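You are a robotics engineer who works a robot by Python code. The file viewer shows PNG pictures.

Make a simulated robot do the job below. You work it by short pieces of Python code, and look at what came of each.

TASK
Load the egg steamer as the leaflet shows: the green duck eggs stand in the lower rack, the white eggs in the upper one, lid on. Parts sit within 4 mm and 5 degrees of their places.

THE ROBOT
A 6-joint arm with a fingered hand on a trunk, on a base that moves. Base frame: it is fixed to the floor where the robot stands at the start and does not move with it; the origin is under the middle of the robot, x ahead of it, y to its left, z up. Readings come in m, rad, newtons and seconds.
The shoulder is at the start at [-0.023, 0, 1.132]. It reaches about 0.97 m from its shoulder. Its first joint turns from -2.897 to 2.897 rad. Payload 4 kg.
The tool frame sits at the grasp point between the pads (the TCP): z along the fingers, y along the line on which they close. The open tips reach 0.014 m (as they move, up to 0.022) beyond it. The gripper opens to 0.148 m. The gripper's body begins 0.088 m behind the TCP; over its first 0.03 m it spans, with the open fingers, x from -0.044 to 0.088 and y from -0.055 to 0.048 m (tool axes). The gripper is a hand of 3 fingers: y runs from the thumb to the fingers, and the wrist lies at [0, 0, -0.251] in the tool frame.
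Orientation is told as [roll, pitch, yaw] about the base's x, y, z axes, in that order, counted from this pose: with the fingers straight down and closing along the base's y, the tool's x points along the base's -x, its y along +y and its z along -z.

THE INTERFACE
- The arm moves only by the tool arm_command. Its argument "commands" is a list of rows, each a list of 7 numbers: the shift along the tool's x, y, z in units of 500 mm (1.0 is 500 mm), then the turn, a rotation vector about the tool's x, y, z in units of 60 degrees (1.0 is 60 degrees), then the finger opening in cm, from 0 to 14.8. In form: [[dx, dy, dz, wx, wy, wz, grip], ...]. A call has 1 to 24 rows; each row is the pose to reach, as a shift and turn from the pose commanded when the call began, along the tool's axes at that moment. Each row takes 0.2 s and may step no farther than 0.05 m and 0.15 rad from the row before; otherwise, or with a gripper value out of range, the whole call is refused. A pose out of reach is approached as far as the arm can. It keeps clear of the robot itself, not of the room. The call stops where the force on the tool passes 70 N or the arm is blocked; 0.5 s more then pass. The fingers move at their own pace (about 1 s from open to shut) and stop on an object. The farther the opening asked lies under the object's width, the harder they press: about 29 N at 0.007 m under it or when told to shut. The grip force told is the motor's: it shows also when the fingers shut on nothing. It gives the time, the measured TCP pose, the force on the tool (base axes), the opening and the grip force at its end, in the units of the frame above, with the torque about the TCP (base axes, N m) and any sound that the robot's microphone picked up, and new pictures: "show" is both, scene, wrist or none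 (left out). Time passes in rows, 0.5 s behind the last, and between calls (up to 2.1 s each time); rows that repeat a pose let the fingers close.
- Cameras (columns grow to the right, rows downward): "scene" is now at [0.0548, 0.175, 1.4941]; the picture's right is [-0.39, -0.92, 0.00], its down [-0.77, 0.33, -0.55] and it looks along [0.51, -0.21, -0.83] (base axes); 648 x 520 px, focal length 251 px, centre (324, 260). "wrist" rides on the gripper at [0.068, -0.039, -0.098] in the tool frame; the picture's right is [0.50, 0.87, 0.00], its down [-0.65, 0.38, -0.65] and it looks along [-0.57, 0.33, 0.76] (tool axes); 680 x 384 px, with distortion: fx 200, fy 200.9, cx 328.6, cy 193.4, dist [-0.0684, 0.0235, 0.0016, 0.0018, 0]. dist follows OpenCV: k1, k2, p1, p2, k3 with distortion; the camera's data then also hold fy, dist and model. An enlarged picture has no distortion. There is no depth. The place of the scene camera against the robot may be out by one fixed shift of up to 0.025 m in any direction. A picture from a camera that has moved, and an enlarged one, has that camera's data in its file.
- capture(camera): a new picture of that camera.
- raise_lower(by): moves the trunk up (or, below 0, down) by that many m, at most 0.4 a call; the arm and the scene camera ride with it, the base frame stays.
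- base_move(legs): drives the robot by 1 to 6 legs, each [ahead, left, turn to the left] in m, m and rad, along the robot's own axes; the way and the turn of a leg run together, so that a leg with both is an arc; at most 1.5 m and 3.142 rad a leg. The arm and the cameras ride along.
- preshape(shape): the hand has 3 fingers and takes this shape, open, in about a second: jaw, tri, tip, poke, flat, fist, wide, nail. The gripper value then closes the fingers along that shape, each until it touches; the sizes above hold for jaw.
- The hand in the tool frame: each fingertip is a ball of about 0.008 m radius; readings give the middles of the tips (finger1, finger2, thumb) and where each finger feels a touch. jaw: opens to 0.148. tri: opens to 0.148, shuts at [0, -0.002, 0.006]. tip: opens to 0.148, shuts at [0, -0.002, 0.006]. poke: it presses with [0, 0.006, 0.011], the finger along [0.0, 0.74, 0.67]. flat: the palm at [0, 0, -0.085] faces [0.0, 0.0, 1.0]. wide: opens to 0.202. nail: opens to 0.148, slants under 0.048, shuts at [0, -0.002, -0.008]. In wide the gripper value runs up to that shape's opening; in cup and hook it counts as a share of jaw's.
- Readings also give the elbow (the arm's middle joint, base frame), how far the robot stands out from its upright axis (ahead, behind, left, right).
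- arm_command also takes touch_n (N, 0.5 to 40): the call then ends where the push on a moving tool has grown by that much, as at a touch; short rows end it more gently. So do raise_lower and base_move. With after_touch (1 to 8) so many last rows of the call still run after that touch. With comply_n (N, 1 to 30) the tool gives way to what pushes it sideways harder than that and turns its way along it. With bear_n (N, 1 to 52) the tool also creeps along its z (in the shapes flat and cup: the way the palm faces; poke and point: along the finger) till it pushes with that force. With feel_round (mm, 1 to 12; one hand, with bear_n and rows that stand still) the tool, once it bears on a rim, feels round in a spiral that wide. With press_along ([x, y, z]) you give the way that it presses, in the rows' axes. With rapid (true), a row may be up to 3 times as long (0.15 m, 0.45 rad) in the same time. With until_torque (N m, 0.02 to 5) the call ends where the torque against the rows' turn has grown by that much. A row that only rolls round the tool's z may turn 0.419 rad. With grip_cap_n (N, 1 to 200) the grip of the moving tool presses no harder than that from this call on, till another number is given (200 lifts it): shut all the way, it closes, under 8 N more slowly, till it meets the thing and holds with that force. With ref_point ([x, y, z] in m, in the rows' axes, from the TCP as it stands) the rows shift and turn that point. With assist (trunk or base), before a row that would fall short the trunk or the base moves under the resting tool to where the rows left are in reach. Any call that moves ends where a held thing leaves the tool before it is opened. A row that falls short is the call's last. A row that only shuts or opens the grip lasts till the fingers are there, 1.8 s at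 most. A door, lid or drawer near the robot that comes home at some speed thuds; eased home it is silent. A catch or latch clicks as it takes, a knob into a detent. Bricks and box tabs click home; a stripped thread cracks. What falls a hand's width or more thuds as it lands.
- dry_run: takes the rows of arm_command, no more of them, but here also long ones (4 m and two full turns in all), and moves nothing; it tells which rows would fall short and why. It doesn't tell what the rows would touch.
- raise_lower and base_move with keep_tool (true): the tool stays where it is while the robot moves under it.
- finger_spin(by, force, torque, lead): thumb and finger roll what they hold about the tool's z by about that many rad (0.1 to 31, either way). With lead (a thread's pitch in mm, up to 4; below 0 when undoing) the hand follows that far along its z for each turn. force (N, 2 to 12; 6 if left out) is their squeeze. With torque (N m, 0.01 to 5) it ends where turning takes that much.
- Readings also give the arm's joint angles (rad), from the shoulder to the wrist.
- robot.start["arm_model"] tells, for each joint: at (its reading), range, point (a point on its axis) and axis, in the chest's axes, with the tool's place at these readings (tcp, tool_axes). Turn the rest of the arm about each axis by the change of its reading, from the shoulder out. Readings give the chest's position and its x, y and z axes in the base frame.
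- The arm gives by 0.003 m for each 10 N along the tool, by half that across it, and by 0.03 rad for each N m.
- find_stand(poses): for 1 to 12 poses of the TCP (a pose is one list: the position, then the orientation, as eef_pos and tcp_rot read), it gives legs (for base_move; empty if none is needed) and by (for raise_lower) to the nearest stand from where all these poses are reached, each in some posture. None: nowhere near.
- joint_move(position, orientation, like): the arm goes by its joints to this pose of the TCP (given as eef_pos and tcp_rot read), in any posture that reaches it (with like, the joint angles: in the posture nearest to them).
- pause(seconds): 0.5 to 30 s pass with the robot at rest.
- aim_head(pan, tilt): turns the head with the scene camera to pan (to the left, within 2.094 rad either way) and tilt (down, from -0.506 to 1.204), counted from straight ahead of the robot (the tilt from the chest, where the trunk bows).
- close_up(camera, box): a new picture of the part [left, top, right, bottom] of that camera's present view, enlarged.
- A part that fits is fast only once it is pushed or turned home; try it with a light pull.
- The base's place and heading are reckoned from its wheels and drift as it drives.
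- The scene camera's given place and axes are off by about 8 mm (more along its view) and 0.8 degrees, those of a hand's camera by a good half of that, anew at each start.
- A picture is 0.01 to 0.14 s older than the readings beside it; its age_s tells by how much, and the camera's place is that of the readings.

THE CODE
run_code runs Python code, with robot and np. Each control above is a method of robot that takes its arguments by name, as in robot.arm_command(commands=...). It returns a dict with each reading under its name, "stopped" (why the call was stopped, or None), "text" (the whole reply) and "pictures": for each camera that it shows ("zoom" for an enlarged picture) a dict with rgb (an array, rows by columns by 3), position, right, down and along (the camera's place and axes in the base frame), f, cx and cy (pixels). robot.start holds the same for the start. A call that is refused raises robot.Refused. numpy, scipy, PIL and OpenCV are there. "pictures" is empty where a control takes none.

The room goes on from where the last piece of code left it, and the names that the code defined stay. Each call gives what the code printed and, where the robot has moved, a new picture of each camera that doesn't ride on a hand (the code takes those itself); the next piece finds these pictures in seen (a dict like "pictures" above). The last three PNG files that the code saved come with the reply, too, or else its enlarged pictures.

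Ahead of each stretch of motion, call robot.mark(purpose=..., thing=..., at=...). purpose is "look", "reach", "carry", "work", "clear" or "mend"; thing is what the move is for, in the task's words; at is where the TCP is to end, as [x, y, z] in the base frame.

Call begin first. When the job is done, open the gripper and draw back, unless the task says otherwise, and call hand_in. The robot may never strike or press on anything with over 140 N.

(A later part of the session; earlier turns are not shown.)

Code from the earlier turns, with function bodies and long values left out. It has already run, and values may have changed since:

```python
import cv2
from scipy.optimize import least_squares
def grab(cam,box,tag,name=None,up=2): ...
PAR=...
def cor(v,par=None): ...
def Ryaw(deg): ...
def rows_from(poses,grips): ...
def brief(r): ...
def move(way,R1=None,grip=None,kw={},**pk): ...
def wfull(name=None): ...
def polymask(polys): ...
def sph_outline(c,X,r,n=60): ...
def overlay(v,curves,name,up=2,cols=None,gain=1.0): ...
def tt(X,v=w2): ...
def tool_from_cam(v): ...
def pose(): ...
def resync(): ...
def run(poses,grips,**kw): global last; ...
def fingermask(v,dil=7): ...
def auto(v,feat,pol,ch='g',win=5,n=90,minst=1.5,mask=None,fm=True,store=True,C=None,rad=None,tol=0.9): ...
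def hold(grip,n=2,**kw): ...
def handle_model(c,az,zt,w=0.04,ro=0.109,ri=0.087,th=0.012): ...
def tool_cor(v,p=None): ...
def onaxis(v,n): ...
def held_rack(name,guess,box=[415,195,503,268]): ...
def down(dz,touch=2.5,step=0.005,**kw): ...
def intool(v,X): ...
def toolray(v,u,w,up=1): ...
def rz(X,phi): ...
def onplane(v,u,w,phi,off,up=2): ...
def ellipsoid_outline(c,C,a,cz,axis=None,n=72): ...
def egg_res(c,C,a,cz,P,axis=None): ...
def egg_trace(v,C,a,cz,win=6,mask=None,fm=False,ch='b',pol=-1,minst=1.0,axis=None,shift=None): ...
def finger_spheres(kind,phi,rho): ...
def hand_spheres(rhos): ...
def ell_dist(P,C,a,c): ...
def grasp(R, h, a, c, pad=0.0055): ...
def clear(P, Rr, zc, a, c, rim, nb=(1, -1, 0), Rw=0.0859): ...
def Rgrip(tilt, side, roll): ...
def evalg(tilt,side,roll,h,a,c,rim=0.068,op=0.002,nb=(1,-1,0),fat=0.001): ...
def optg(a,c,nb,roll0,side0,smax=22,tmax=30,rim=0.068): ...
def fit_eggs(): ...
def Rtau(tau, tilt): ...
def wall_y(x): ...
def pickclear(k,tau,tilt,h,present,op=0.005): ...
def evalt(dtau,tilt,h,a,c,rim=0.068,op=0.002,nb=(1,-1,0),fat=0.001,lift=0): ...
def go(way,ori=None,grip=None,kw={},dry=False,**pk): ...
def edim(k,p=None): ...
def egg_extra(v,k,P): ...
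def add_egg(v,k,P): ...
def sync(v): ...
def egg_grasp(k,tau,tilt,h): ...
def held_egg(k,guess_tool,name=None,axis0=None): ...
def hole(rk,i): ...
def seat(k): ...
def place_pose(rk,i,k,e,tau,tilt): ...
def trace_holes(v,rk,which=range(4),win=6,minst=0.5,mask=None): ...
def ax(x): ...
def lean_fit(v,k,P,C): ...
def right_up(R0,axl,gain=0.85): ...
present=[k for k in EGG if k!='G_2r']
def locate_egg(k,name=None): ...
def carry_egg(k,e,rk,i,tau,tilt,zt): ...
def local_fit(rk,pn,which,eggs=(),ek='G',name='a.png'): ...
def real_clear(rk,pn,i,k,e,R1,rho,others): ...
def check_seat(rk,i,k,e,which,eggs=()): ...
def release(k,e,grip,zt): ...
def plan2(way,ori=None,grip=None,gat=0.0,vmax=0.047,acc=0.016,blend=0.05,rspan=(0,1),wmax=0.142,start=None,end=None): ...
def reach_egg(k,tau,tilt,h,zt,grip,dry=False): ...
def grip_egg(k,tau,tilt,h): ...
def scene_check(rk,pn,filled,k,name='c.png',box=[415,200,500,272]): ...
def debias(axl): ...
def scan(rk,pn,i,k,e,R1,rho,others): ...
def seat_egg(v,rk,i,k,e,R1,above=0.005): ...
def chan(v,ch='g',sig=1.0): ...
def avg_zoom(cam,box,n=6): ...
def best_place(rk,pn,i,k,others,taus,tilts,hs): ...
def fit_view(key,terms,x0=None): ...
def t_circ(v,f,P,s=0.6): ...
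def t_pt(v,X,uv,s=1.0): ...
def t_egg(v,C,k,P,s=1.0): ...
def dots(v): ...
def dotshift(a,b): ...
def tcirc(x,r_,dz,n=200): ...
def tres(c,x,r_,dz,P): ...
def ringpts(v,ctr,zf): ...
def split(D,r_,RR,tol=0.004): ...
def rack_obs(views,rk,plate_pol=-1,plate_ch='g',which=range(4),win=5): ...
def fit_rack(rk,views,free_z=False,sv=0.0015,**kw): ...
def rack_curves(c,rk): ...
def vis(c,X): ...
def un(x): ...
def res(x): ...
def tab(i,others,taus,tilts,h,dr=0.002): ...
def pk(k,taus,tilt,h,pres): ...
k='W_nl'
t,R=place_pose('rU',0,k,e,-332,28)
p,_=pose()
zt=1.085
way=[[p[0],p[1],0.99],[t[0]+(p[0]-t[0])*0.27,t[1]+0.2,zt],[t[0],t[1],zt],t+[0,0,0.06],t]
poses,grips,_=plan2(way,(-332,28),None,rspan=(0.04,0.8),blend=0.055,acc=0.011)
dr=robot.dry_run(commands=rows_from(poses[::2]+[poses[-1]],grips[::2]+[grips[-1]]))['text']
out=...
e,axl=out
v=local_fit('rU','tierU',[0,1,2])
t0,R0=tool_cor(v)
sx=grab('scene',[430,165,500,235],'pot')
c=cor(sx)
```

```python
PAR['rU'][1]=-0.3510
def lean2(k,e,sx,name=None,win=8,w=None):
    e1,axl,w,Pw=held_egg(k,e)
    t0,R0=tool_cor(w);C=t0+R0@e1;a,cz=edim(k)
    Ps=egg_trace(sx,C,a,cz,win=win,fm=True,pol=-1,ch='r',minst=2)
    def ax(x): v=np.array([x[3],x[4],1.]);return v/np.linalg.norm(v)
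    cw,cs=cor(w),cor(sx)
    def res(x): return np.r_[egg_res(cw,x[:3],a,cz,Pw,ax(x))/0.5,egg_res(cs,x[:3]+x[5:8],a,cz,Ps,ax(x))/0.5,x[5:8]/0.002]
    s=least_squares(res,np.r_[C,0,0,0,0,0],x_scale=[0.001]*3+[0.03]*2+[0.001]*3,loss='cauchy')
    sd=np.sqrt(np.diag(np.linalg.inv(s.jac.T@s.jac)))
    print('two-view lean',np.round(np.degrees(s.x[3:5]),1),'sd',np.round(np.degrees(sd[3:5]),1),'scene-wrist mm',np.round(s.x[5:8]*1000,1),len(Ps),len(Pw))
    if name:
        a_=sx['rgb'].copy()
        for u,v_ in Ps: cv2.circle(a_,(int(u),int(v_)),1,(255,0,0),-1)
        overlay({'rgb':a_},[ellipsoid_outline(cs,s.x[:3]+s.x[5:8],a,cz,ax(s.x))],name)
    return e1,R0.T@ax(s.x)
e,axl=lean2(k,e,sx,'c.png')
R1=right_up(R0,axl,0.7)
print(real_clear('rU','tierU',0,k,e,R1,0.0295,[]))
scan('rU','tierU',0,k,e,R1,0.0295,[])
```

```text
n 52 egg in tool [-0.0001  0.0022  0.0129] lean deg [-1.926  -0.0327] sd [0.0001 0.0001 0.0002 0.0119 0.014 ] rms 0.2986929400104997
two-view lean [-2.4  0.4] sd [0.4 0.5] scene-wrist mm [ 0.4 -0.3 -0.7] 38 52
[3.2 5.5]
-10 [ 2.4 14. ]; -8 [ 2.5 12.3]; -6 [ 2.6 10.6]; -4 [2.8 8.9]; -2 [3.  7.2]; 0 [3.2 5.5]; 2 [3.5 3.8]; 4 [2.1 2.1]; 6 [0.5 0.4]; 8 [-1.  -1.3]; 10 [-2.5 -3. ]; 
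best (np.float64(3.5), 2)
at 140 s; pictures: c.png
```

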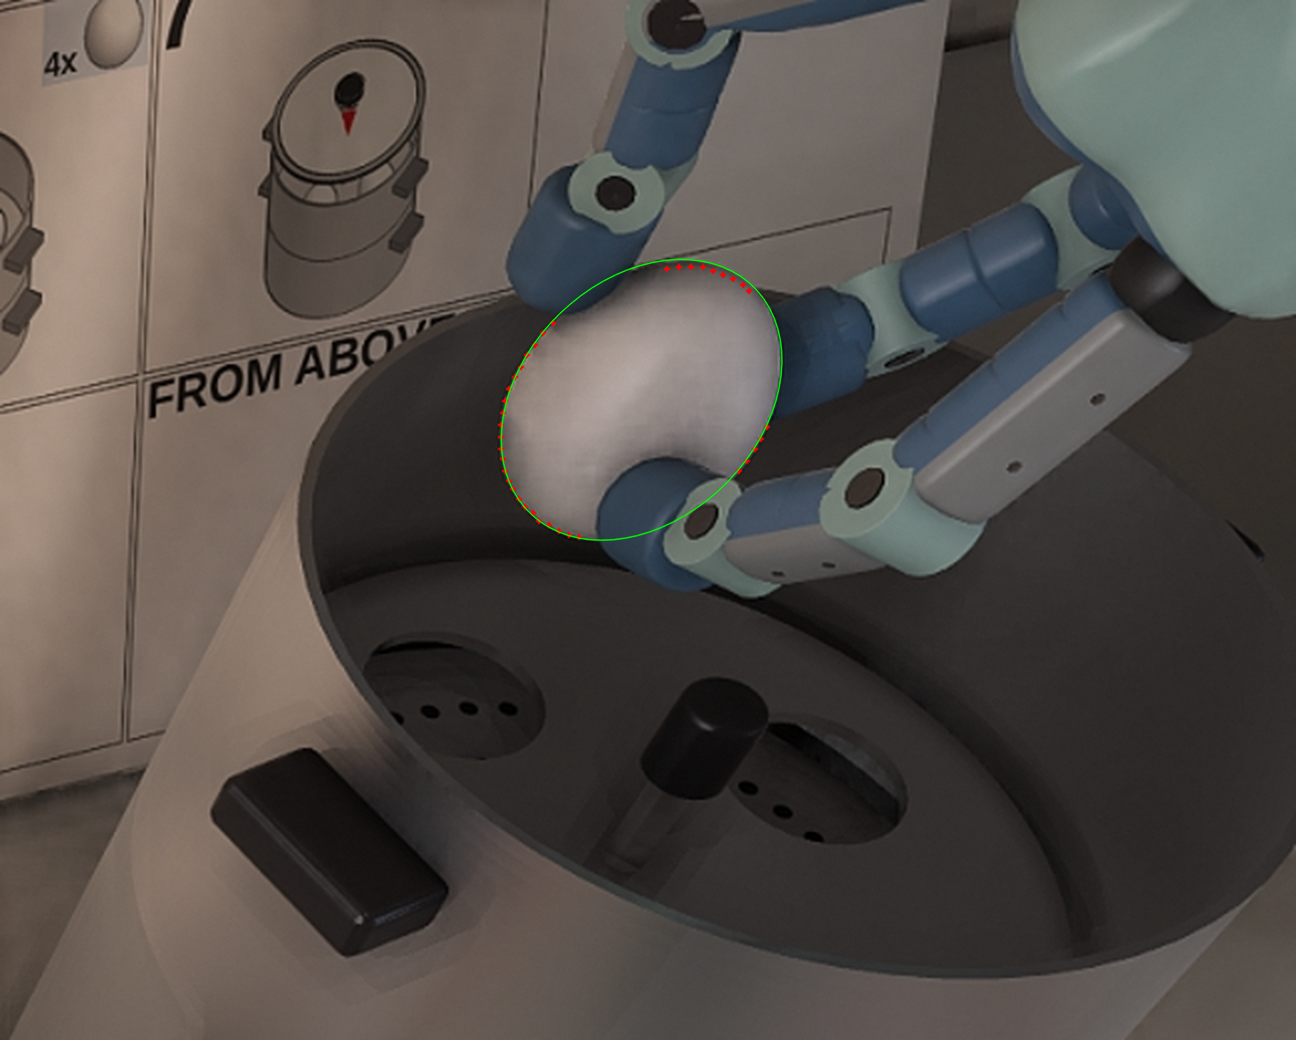

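```python
t1=seat_egg(v,'rU',0,k,e,R1)
e2,axl2,_,_=held_egg(k,e,'b.png')
d=check_seat('rU',0,k,e2,[1,2,3])
sx=grab('scene',[430,165,500,235],'pot');sx['t']=1.9;c=cor(sx)
overlay(sx,[ellipsoid_outline(c,hole('rU',0)+[0,0,seat(k)],*edim(k))]+rack_curves(c,'rU')[3:4],'c.png',gain=1.6)
```

```text
shift [  1.6   1.1 -63. ]
{'t': 141.2, 'stopped': None, 'eef_pos': [0.5942, -0.352, 0.967], 'tcp_rot': [-0.465, -0.016, 2.057], 'force': [0.1, -0.3, -0.9], 'torque': [0.0, 0.01, 0.02], 'opening': 0.0395, 'gripper_force': 6.6, 'fingertips': [[0.023, 0.0126, 0.0054], [-0.0241, 0.0135, 0.0066], [0.0002, -0.0271, 0.0049]]}
['touch: [[0.0181, 0.0128, 0.0072], [-0.0178, 0.0124, 0.007], [-0.001, -0.0207, 0.0062]]', 'joint angles: [0.949, 0.609, 0.0, 1.632, 0.738, 0.92, 1.229]', "joints allow a turn about the tool's z of: [1.745, -4.189]", 'chest position: [0.1422, 0.0301, 1.1346]']
cmd [ 0.593  -0.3508  0.9682] cam-tcp [ 0.5949 -0.3509  0.9666] [-26.7047  -0.8407 117.8125]
{'t': 142.6, 'stopped': "stopped in row 4: the force on the tool changed by as much as was asked; the commanded pose now lies on the row's line, as far along as the tool got", 'eef_pos': [0.5953, -0.3528, 0.9631], 'tcp_rot': [-0.465, -0.014, 2.057], 'force': [1.0, -0.3, 0.5], 'torque': [-0.02, -0.01, 0.02], 'opening': 0.0393, 'gripper_force': 7.6, 'fingertips': [[0.023, 0.0126, 0.0054], [-0.0252, 0.0127, 0.0054], [0.0002, -0.0271, 0.0049]]}
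['touch: [[0.018, 0.0111, 0.0068], [-0.0185, 0.012, 0.0074], [-0.0001, -0.0203, 0.0058]]', 'joint angles: [0.949, 0.616, 0.0, 1.635, 0.744, 0.913, 1.22]', "joints allow a turn about the tool's z of: [1.745, -4.189]", 'chest position: [0.1421, 0.0302, 1.1346]', "stopped in row 4: the force on the tool changed by as much as was asked; the commanded pose now lies on the row's line, as far along as the tool got"]
cmd [ 0.5948 -0.3525  0.963 ] cam-tcp [ 0.5944 -0.3522  0.963 ] [-26.62    -0.8697 117.8472]
n 51 egg in tool [-0.0003  0.002   0.0133] lean deg [-0.7736  0.996 ] sd [0.0001 0.0001 0.0003 0.0118 0.014 ] rms 0.2797886234135213
('rU', 'h1') 15 shift mm [ 1.1 -2.4  0.4]
('rU', 'h2') 27 shift mm [ 1.2 -0.9 -0.2]
('rU', 'h3') 11 shift mm [ 2.4 -0.  -1.2]
egg - seat mm [ 1.4 -0.4  1.1] [-0.0003  0.0005  0.0015  0.0017 -0.0024  0.0034]
at 143 s; pictures: scene, b.png, a.png, c.png
```

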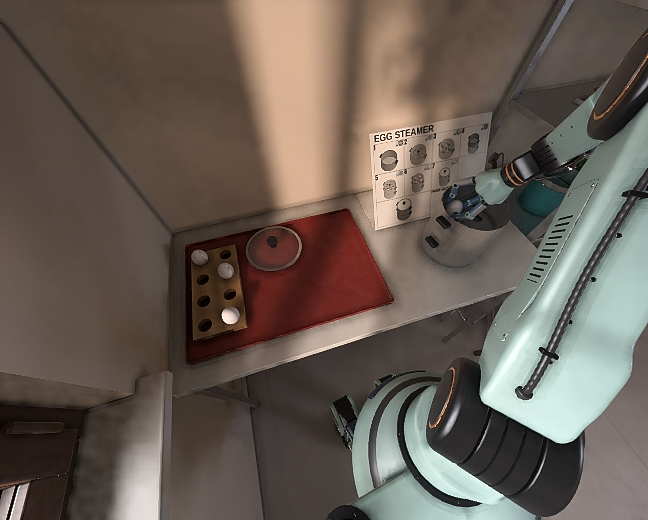

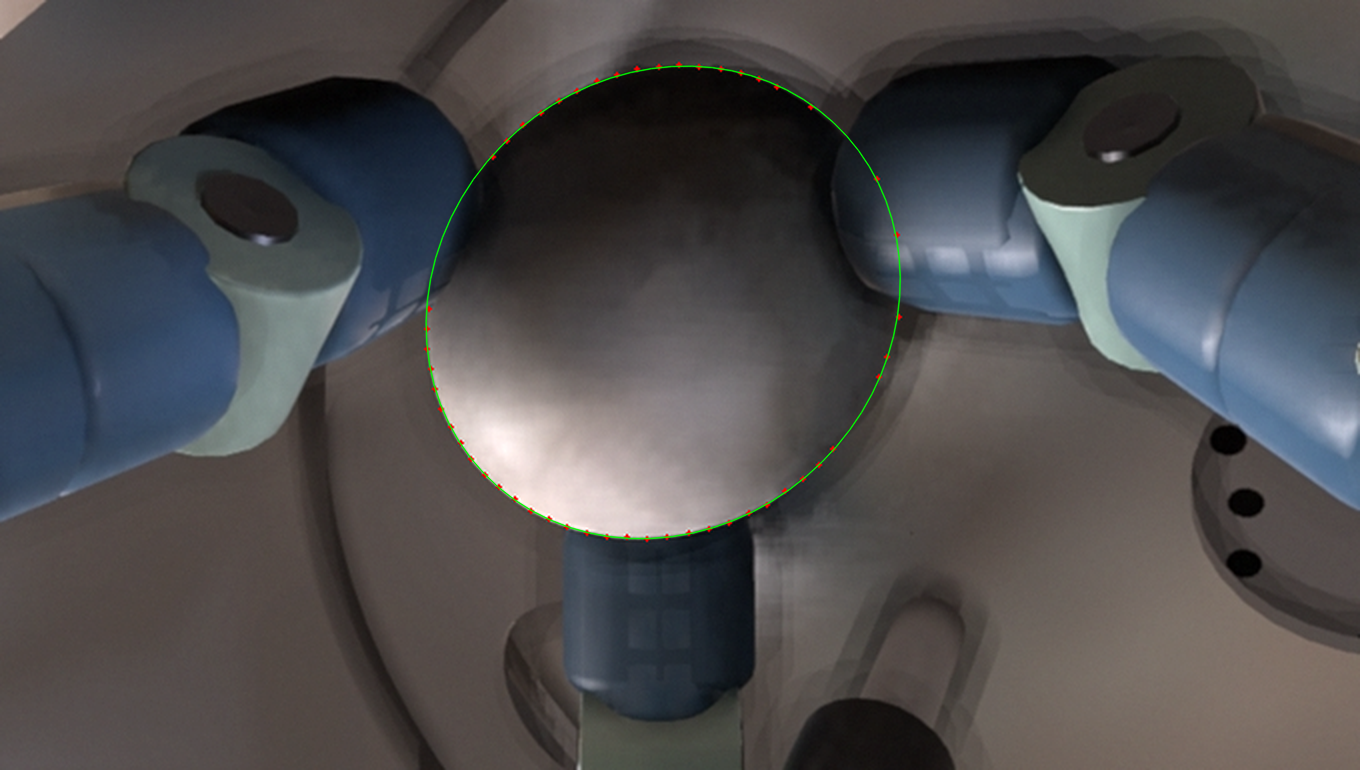

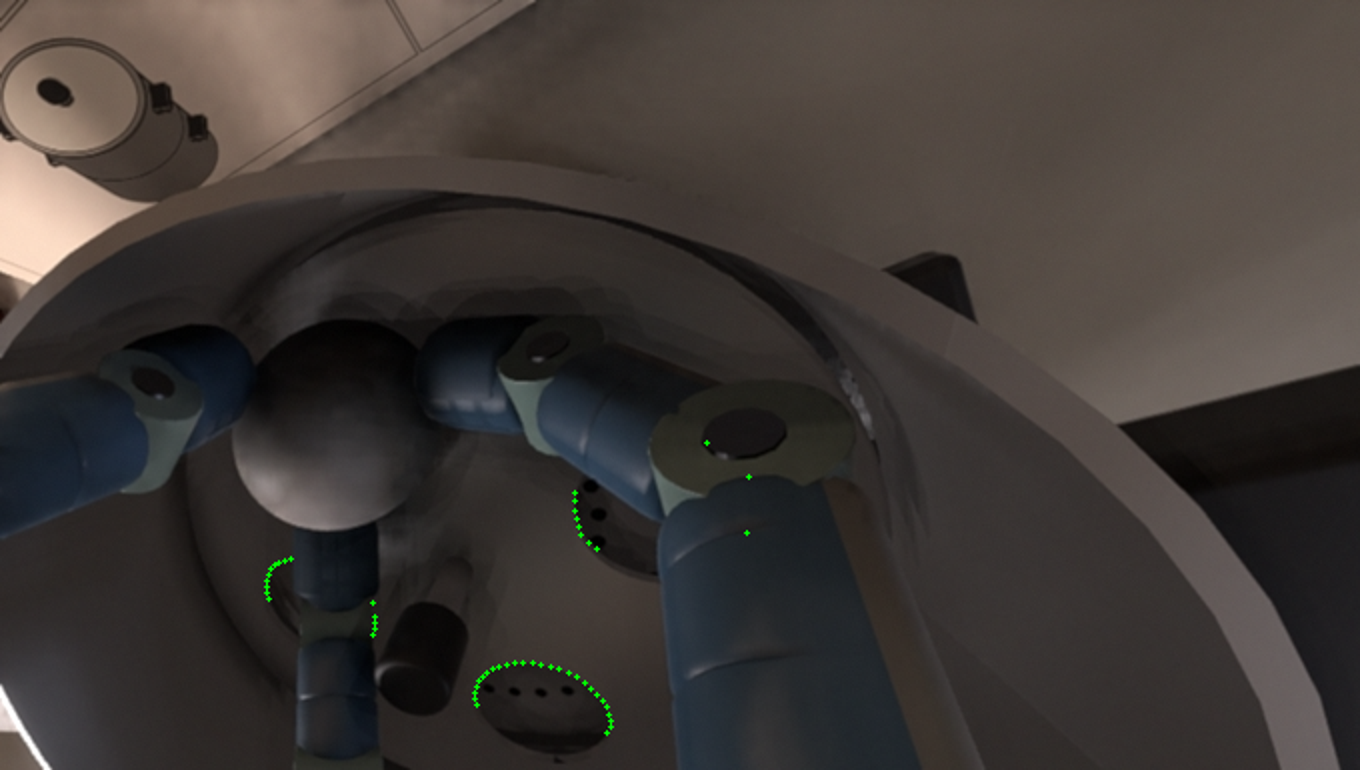

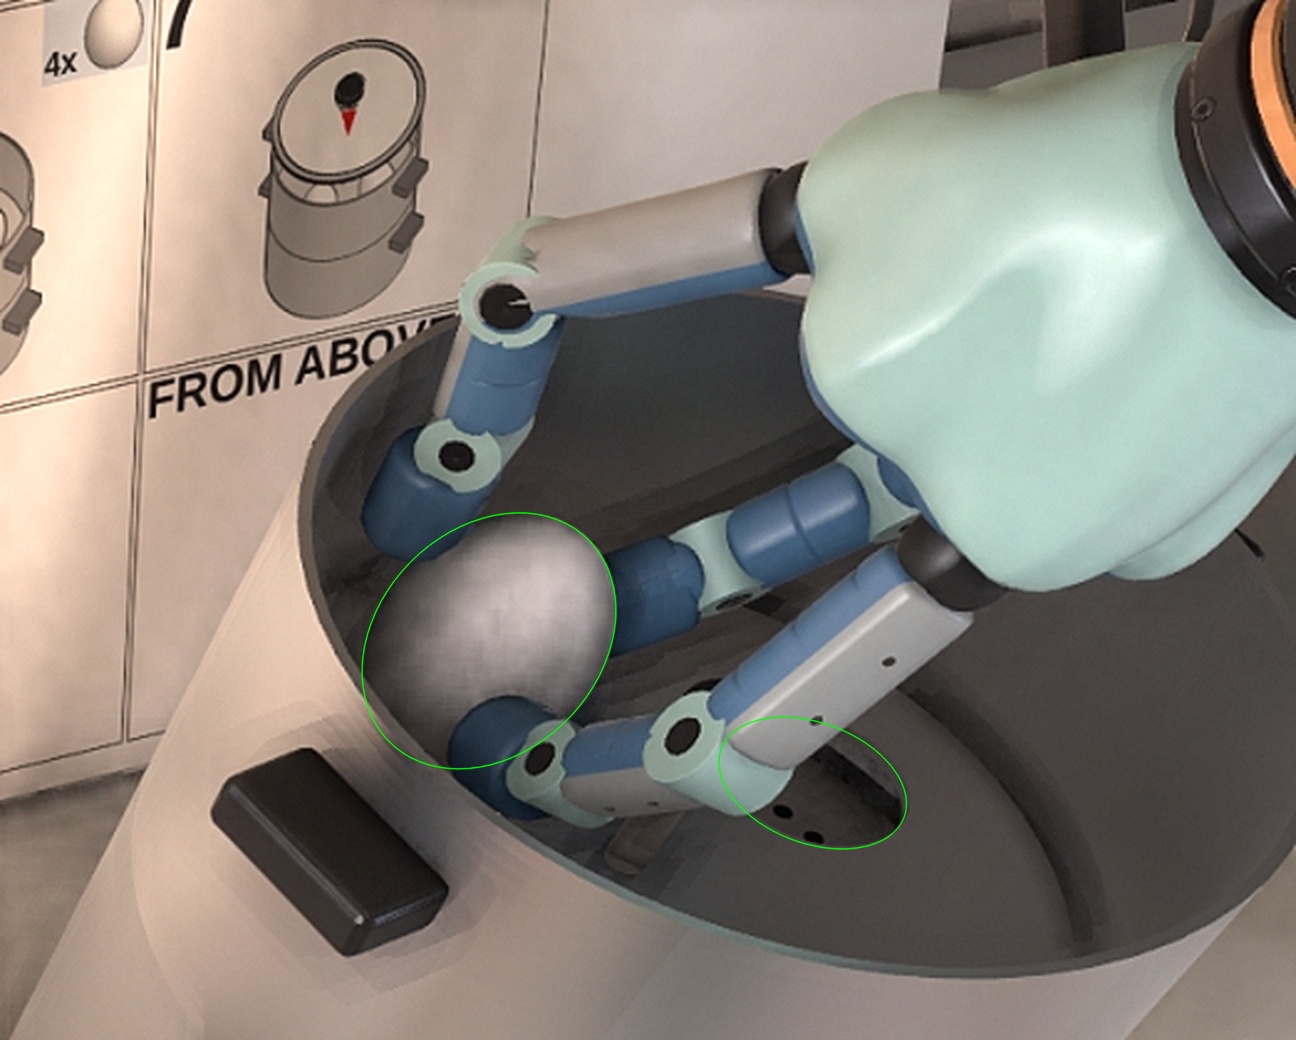

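```python
o=release(k,e2,4.5,1.07)
sx=grab('scene',[430,165,500,235],'pot');sx['t']=1.9
lean2(k,o[0],sx,'c.png')
k='W_nr'
print(pickclear(k,-175,28,0.0055,present)[:2],pickclear(k,-185,28,0.0055,present)[:2])
reach_egg(k,-185,28,0.0055,1.07,5.0,dry=True)
```

```text
{'t': 143.7, 'stopped': None, 'eef_pos': [0.5952, -0.3528, 0.963], 'tcp_rot': [-0.465, -0.014, 2.057], 'force': [0.2, -0.2, 0.2], 'torque': [0.0, 0.03, -0.06], 'opening': 0.0453, 'gripper_force': 0.0, 'fingertips': [[0.0261, 0.0151, 0.0056], [-0.0262, 0.0143, 0.006], [-0.0008, -0.0297, 0.0054]]}
['mean force: [-0.09, -0.25, 0.31]', 'joint angles: [0.949, 0.616, 0.0, 1.635, 0.744, 0.913, 1.22]', "joints allow a turn about the tool's z of: [1.745, -4.189]", 'chest position: [0.1421, 0.0302, 1.1346]']
cmd [ 0.5948 -0.3525  0.963 ] cam-tcp [ 0.5942 -0.3522  0.963 ] [-26.6119  -0.8789 117.8518]
n 57 egg in tool [-0.0004  0.0018  0.0136] lean deg [-1.8876  0.3728] sd [0.     0.0002 0.0003 0.0117 0.0121] rms 0.26783653341378927
n 59 egg in tool [-0.0004  0.0018  0.0135] lean deg [-1.772   0.4473] sd [0.     0.0001 0.0002 0.0113 0.0121] rms 0.28245135084471906
two-view lean [-1.6  0.6] sd [0.4 0.4] scene-wrist mm [-0.7 -0.6 -0.6] 31 59
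(np.float64(0.06628079521506285), np.float64(0.05038046628866745)) (np.float64(0.07694642648870062), np.float64(0.051696640441315236))
pick clearance (np.float64(0.07694642648870062), np.float64(0.051696640441315236))
26 every row is in reach
fingertips at the last pose, as now bent (base frame): [[0.611, 0.362, 0.925], [0.605, 0.31, 0.926], [0.569, 0.339, 0.947]]
at 144 s; pictures: scene, c.png
```

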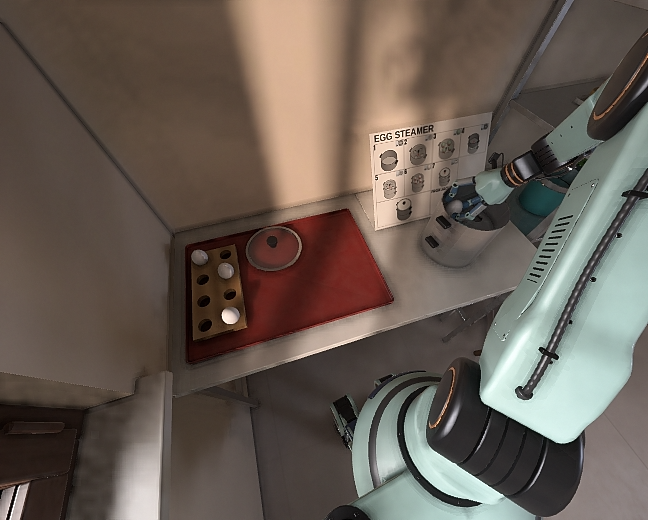

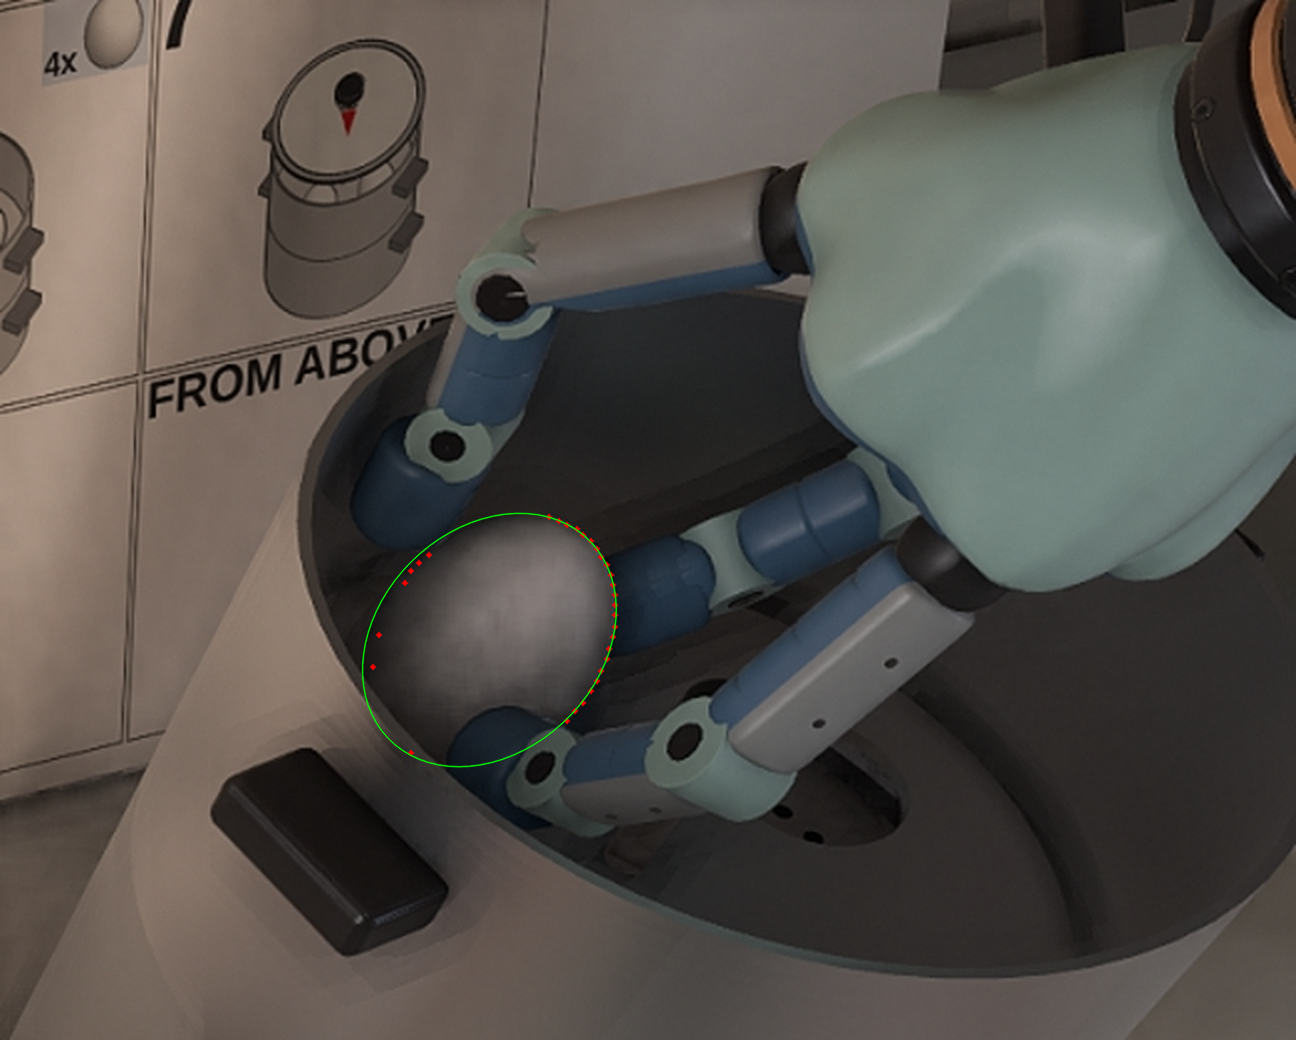

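```python
pk('W_4l',range(-270,-229,8),28,0.0055,present)
pk('W_nr',range(-190,-149,8),28,0.0055,['W_nr','W_3r'])
pk('W_3r',range(-190,-129,8),24,0.007,['W_3r'])
print('h1');tab(1,[0],range(-250,-230),[27,28],0.0065)
print('h2');tab(2,[0,1],range(-160,-140),[27,28],0.0065)
print('h3');tab(3,[0,1,2],range(-125,-108),[23,25,27],0.0075)
k='W_4l';reach_egg(k,-255,28,0.0055,1.07,5.0,dry=True)
```

```text
W_4l [(-270, np.float64(12.0), np.float64(41.0)), (-262, np.float64(15.0), np.float64(42.0)), (-254, np.float64(21.0), np.float64(43.0)), (-246, np.float64(27.0), np.float64(34.0)), (-238, np.float64(33.0), np.float64(23.0)), (-230, np.float64(39.0), np.float64(13.0))]
W_nr [(-190, np.float64(73.0), np.float64(53.0)), (-182, np.float64(74.0), np.float64(51.0)), (-174, np.float64(65.0), np.float64(50.0)), (-166, np.float64(58.0), np.float64(46.0)), (-158, np.float64(53.0), np.float64(31.0)), (-150, np.float64(50.0), np.float64(16.0))]
W_3r [(-190, np.float64(1000.0), np.float64(53.0)), (-182, np.float64(1000.0), np.float64(51.0)), (-174, np.float64(1000.0), np.float64(52.0)), (-166, np.float64(1000.0), np.float64(51.0)), (-158, np.float64(1000.0), np.float64(38.0)), (-150, np.float64(1000.0), np.float64(25.0)), (-142, np.float64(1000.0), np.float64(14.0)), (-134, np.float64(1000.0), np.float64(4.0))]
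h1
 h 0.0065 tilt 27 (-241, array([3.7, 4.7, 9.5]), array([14., 14.,  1.])) (-240, array([ 3.7,  3.9, 10.3]))
 h 0.0065 tilt 28 (-241, array([4.4, 4.6, 9. ]), array([14., 14.,  1.])) (-242, array([4.3, 5.5, 8.1]))
h2
 h 0.0065 tilt 27 (-152, array([ 4.3,  5.6, 19.6,  8.6]), array([14., 14.,  1.])) (-153, array([ 4.2,  6.4, 20.4,  7.7]))
 h 0.0065 tilt 28 (-153, array([ 5. ,  6.4, 19.5,  7.2]), array([14., 14.,  1.])) (-154, array([ 4.9,  7.2, 20.4,  6.3]))
h3
 h 0.0075 tilt 23 (-117, array([ 2.2,  2.2, 14.2, 20.6,  2. ]), array([14., 14.,  3.])) (-116, array([ 2. ,  3. , 13.3, 21.3,  1.4]))
 h 0.0075 tilt 25 (-117, array([ 2.6,  1.9, 13.3, 18.7,  1.8]), array([15., 15.,  3.])) (-116, array([ 3.3,  2.8, 12.4, 19.3,  1.2]))
 h 0.0075 tilt 27 (-117, array([ 2.5,  1.7, 12.5, 16.8,  1.6]), array([15., 15.,  2.])) (-116, array([ 3.2,  2.5, 11.6, 17.4,  1. ]))
pick clearance (np.float64(0.020571485094033004), np.float64(0.043078979149959236))
23 every row is in reach
fingertips at the last pose, as now bent (base frame): [[0.826, 0.369, 0.903], [0.775, 0.356, 0.903], [0.791, 0.4, 0.925]]
at 144 s; pictures: scene
```

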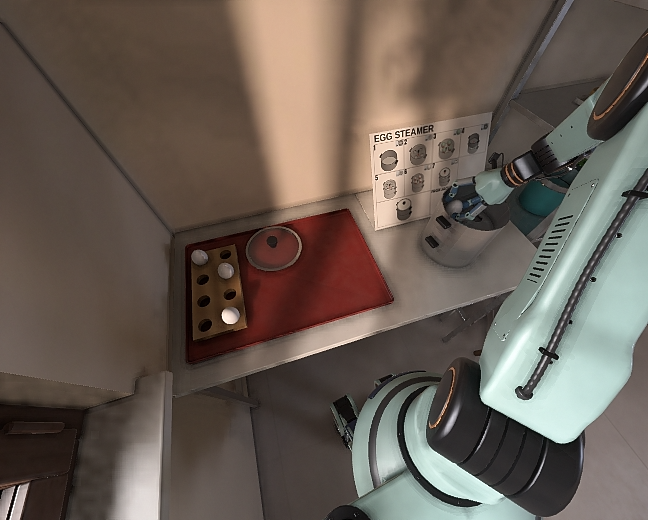

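```python
r=reach_egg(k,-256,28,0.005,1.07,5.0)
ok=locate_egg(k,'a.png');print(ok)
if ok:
    e=grip_egg(k,-256,28,0.005);print(e,present)
```

```text
pick clearance (np.float64(0.019456525246314686), np.float64(0.04273238754212467))
{'t': 148.7, 'stopped': None, 'eef_pos': [0.7967, 0.3714, 0.9141], 'tcp_rot': [-0.492, -0.005, -2.9], 'force': [0.2, -0.6, 0.1], 'torque': [-0.01, 0.05, -0.04], 'opening': 0.0515, 'gripper_force': 0.2, 'fingertips': [[0.0291, 0.0158, 0.0065], [-0.0288, 0.0158, 0.0061], [0.0005, -0.0331, 0.0051]]}
['joint angles: [-0.335, 1.063, 0.0, 0.799, 0.492, 1.164, 1.463]', "joints allow a turn about the tool's z of: [1.396, -4.363]", 'chest position: [0.1422, 0.0302, 1.1346]']
cmd [0.798  0.3727 0.915 ] cam-tcp [0.7982 0.3724 0.9126] [ -28.2513   -0.2158 -166.1777]
W_4l 72 seen - model mm [ 1.8 -0.1 -0.2] rms 0.21
True
{'t': 150.1, 'stopped': None, 'eef_pos': [0.7919, 0.3964, 0.8691], 'tcp_rot': [-0.492, -0.003, -2.9], 'force': [0.6, 0.2, -0.6], 'torque': [-0.02, -0.01, 0.0], 'opening': 0.0515, 'gripper_force': 0.1, 'fingertips': [[0.0291, 0.0158, 0.0065], [-0.0288, 0.0158, 0.0061], [0.0005, -0.0331, 0.0051]]}
['joint angles: [-0.37, 1.161, 0.0, 0.735, 0.497, 1.119, 1.477]', "joints allow a turn about the tool's z of: [1.396, -4.363]", 'chest position: [0.1421, 0.0302, 1.1346]']
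cmd [0.7917 0.3977 0.8664] cam-tcp [0.7932 0.3988 0.8685] [ -28.301    -0.0557 -166.2206]
n 70 egg in tool [-0.0012  0.0026  0.0116] lean deg [-1.4264 -0.0355] sd [0.0001 0.     0.0002 0.0122 0.0091] rms 0.3490128232074227
want [-0.      0.0014  0.01  ]
{'t': 151.4, 'stopped': None, 'eef_pos': [0.7919, 0.3965, 0.8687], 'tcp_rot': [-0.492, -0.003, -2.9], 'force': [-0.3, 0.0, -0.2], 'torque': [-0.03, -0.01, 0.0], 'opening': 0.0392, 'gripper_force': 6.5, 'fingertips': [[0.0225, 0.0128, 0.0068], [-0.0245, 0.0131, 0.0058], [-0.0007, -0.0259, 0.0067]]}
['mean force: [0.1, 0.39, 0.1]', 'touch: [[0.0165, 0.0104, 0.0075], [-0.0196, 0.011, 0.0076], [-0.0006, -0.0203, 0.0058]]', 'joint angles: [-0.37, 1.161, 0.0, 0.735, 0.497, 1.119, 1.477]', "joints allow a turn about the tool's z of: [1.396, -4.363]", 'chest position: [0.1421, 0.0302, 1.1346]']
cmd [0.7917 0.3977 0.8664] cam-tcp [0.7931 0.3989 0.8681] [ -28.3116   -0.0379 -166.2222]
n 60 egg in tool [-0.0012  0.0025  0.0111] lean deg [-1.8178 -0.6409] sd [0.0001 0.     0.0002 0.0141 0.0097] rms 0.32467558350325737
None ['W_nr', 'W_3r', 'W_4l']
at 151 s; pictures: scene, a.png, b.png
```

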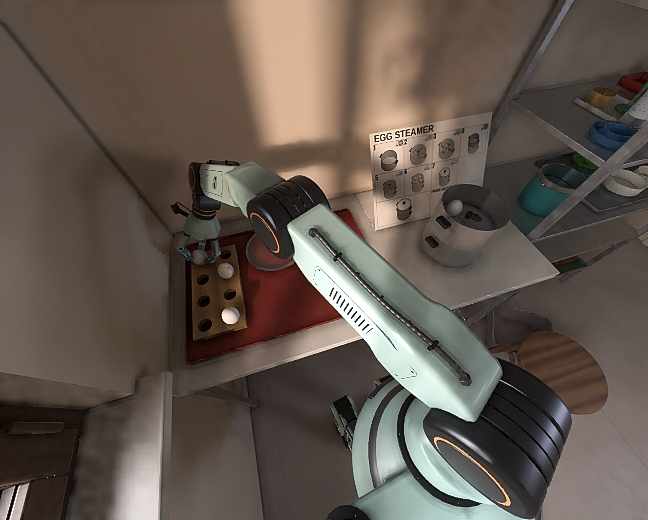

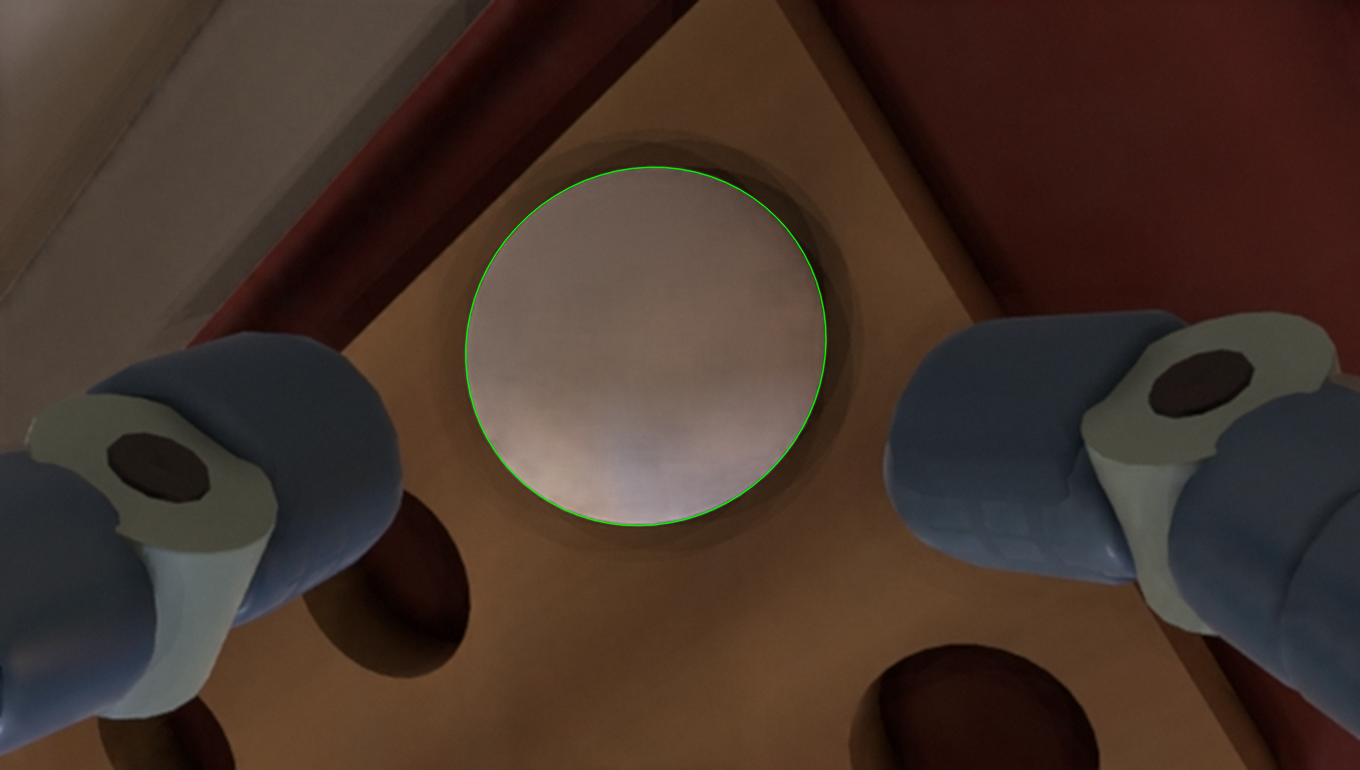

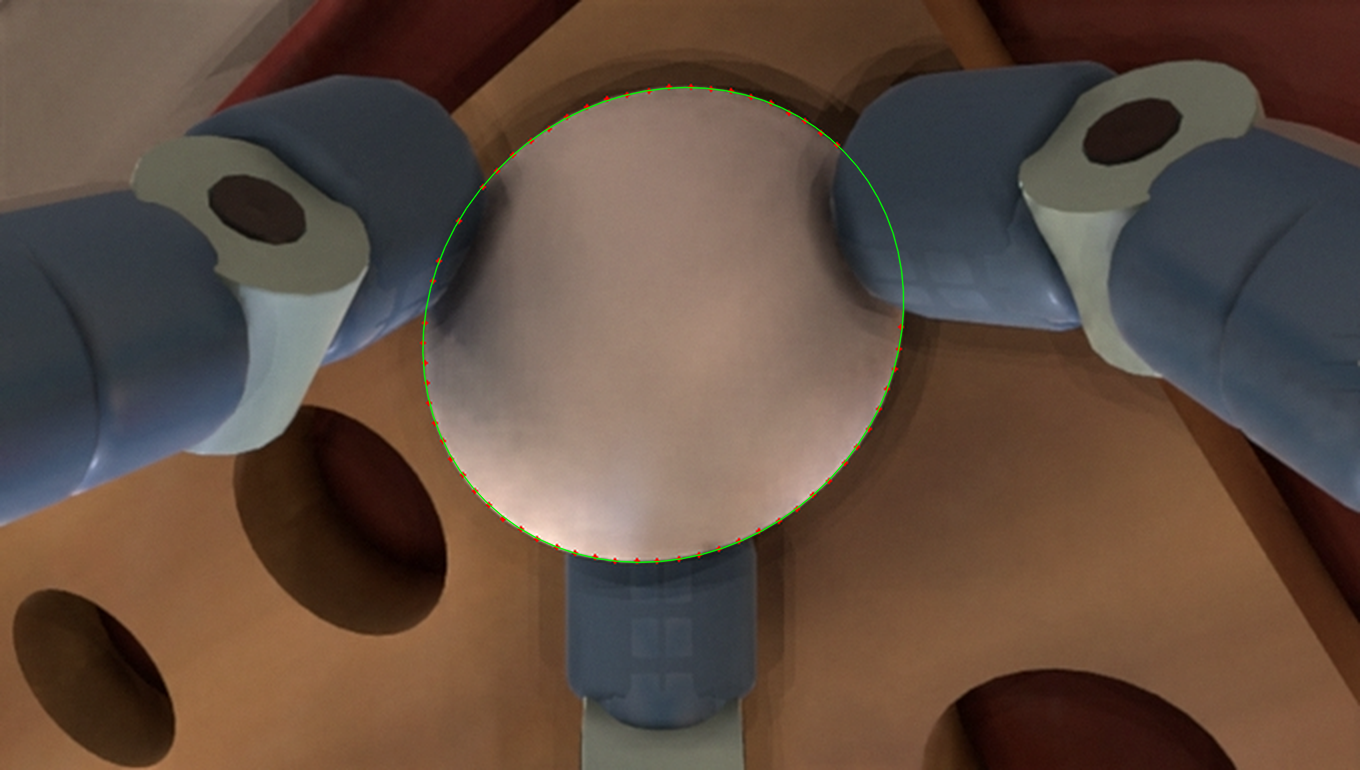

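```python
e=np.array([-0.0012,0.0025,0.0111]);present.remove(k)
def dry_carry(k,e,i,tau,tilt,zt=1.085):
    t,R=place_pose('rU',i,k,e,tau,tilt);p,_=pose()
    way=[[p[0],p[1],0.99],[t[0]+(p[0]-t[0])*0.27,t[1]+0.2,zt],[t[0],t[1],zt],t+[0,0,0.06],t]
    poses,grips,_=plan2(way,(tau,tilt),None,rspan=(0.04,0.8),blend=0.055,acc=0.011)
    dr=robot.dry_run(commands=rows_from(poses[::2]+[poses[-1]],grips[::2]+[grips[-1]]))['text'];print(dr,t);return dr.startswith('every row')
if dry_carry(k,e,1,-241,27.5):
    out=carry_egg(k,e,'rU',1,-241,27.5,1.085);print(out)
    wfull('w1.png')
```

```text
every row is in reach
fingertips at the last pose, as now bent (base frame): [[0.572, -0.301, 0.952], [0.531, -0.324, 0.952], [0.536, -0.281, 0.97]] [ 0.5474 -0.304   0.9616]
{'t': 152.6, 'stopped': None, 'eef_pos': [0.7938, 0.3989, 0.8927], 'tcp_rot': [-0.492, -0.003, -2.9], 'force': [0.0, 0.0, -1.4], 'torque': [0.0, 0.03, -0.02], 'opening': 0.0385, 'gripper_force': 7.2, 'fingertips': [[0.0225, 0.0128, 0.0068], [-0.026, 0.0147, 0.0054], [-0.0007, -0.0259, 0.0067]]}
['touch: [[0.0168, 0.0096, 0.0073], [-0.0208, 0.0106, 0.007], [-0.0005, -0.0195, 0.0053]]', 'joint angles: [-0.37, 1.119, 0.0, 0.75, 0.492, 1.141, 1.492]', "joints allow a turn about the tool's z of: [1.396, -4.363]", 'chest position: [0.1421, 0.0302, 1.1346]']
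cmd [0.7917 0.3977 0.8914] cam-tcp [0.7932 0.3989 0.8917] [ -28.2243   -0.1697 -166.1593]
n 59 egg in tool [-0.0012  0.0026  0.0114] lean deg [-1.4351 -0.8284] sd [0.0001 0.     0.0002 0.0141 0.0096] rms 0.30507130046524544
{'t': 157.6, 'stopped': None, 'eef_pos': [0.5481, -0.3033, 1.022], 'tcp_rot': [-0.485, 0.001, -2.64], 'force': [0.8, 0.3, -0.1], 'torque': [0.0, 0.03, 0.0], 'opening': 0.0393, 'gripper_force': 6.4, 'fingertips': [[0.0223, 0.0125, 0.0047], [-0.0254, 0.0143, 0.0061], [0.0002, -0.0266, 0.0071]]}
['touch: [[0.0175, 0.0087, 0.0051], [-0.0202, 0.0103, 0.0066], [-0.0008, -0.0214, 0.0055]]', 'joint angles: [0.812, 0.691, 0.0, 1.272, 0.202, 1.567, 0.188]', "joints allow a turn about the tool's z of: [2.793, -3.142]", 'chest position: [0.1422, 0.0301, 1.1346]']
cmd [ 0.5474 -0.304   1.0216] cam-tcp [ 0.5484 -0.3029  1.0213] [ -27.8478    0.0755 -151.2969]
n 50 egg in tool [-0.0012  0.0019  0.0114] lean deg [-2.6383 -1.5153] sd [0.0001 0.0001 0.0002 0.0155 0.0116] rms 0.3136428306312579
(array([-0.0012,  0.0019,  0.0114]), array([-0.0517, -0.4655, -0.8835]))
at 158 s; pictures: scene, w1.png
```

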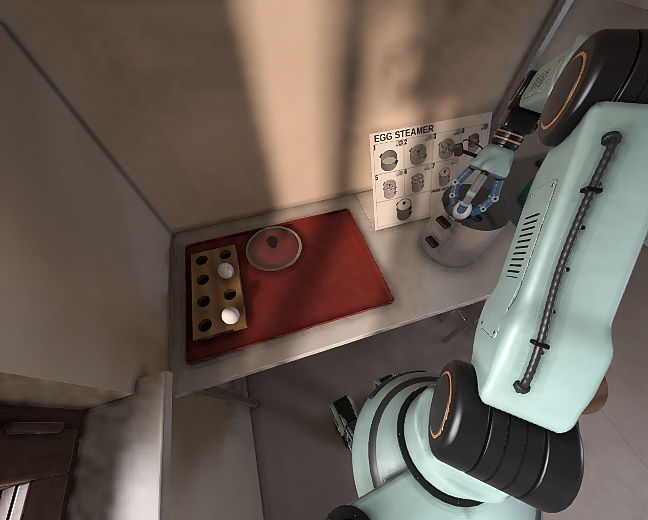

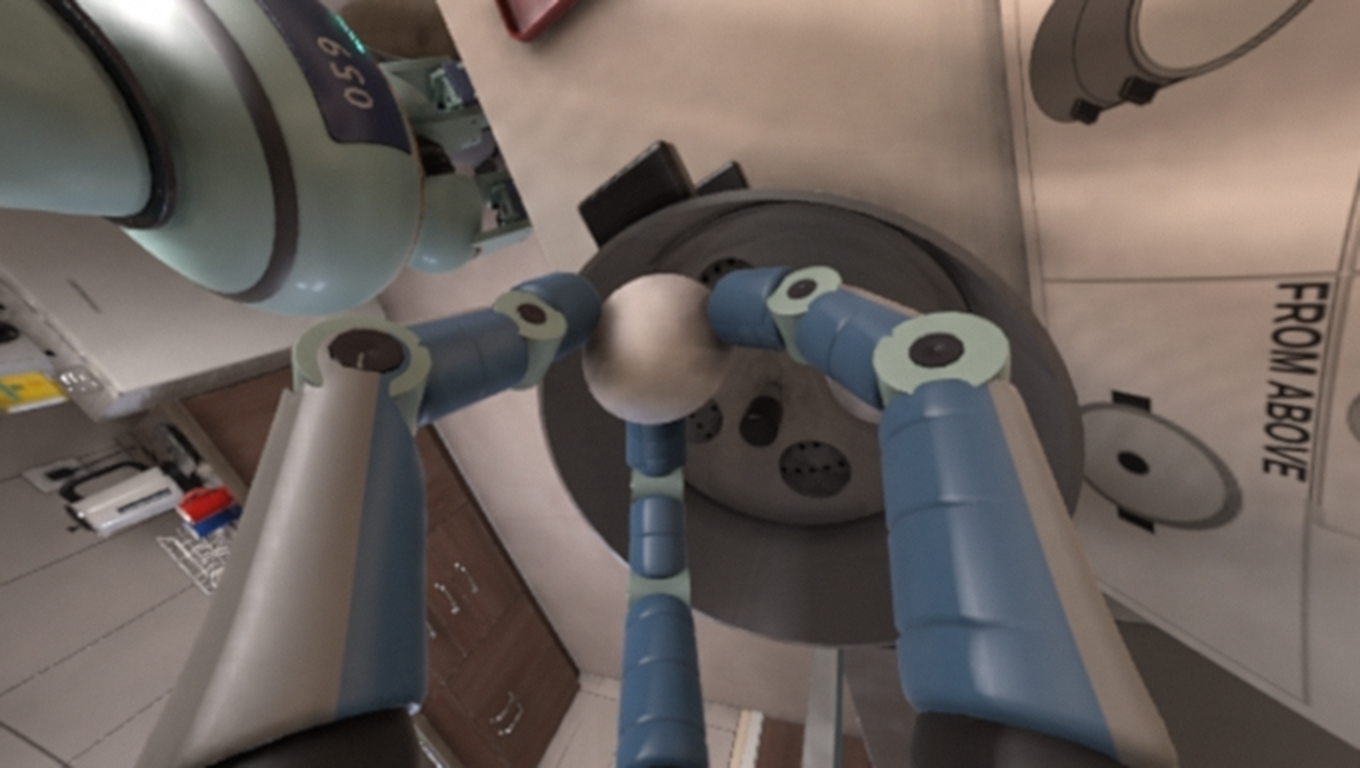

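```python
e,axl=out
rprev=PAR['rU'].copy()
v=local_fit('rU','tierU',[1,2,3])
t0,R0=tool_cor(v);print('egg-hole',(t0+R0@e-hole('rU',1)-[0,0,seat(k)])*1000)
sx=grab('scene',[430,175,500,245],'pot');sx['t']=1.9;c=cor(sx)
e,axl=lean2(k,e,sx,'b.png')
overlay(sx,[ellipsoid_outline(c,t0+R0@e,*edim(k)),ellipsoid_outline(c,hole('rU',0)+[0,0,seat(k)],*edim(k))]+rack_curves(c,'rU')[2:4],'c.png',gain=1.6)
```

```text
('rU', 'h1') 12 shift mm [ 2.5 -0.8 -0. ]
('rU', 'h2') 16 shift mm [ 2.6 -0.2 -0.1]
('rU', 'h3') 32 shift mm [ 2.5 -0.2 -0.1]
('tierU', 'rim') 51 shift mm [ 1.8  2.5 -2.8]
view [ 0.002  -0.0003  0.0011  0.0013  0.0165  0.    ] rack moved [ 0.0007 -0.001   0.0026] cost 29.7 rack-pot mm [ 0.7 -0.3] angle 2.8196990479500927
egg-hole [ 0.1519  2.5479 61.8166]
n 50 egg in tool [-0.0011  0.002   0.0115] lean deg [-1.0435 -2.021 ] sd [0.0002 0.0001 0.0002 0.0139 0.0125] rms 0.3143183913362674
two-view lean [-1.1 -1.5] sd [0.4 0.5] scene-wrist mm [-0.8 -2.  -3.1] 37 50
at 158 s; pictures: a.png, b.png, c.png
```

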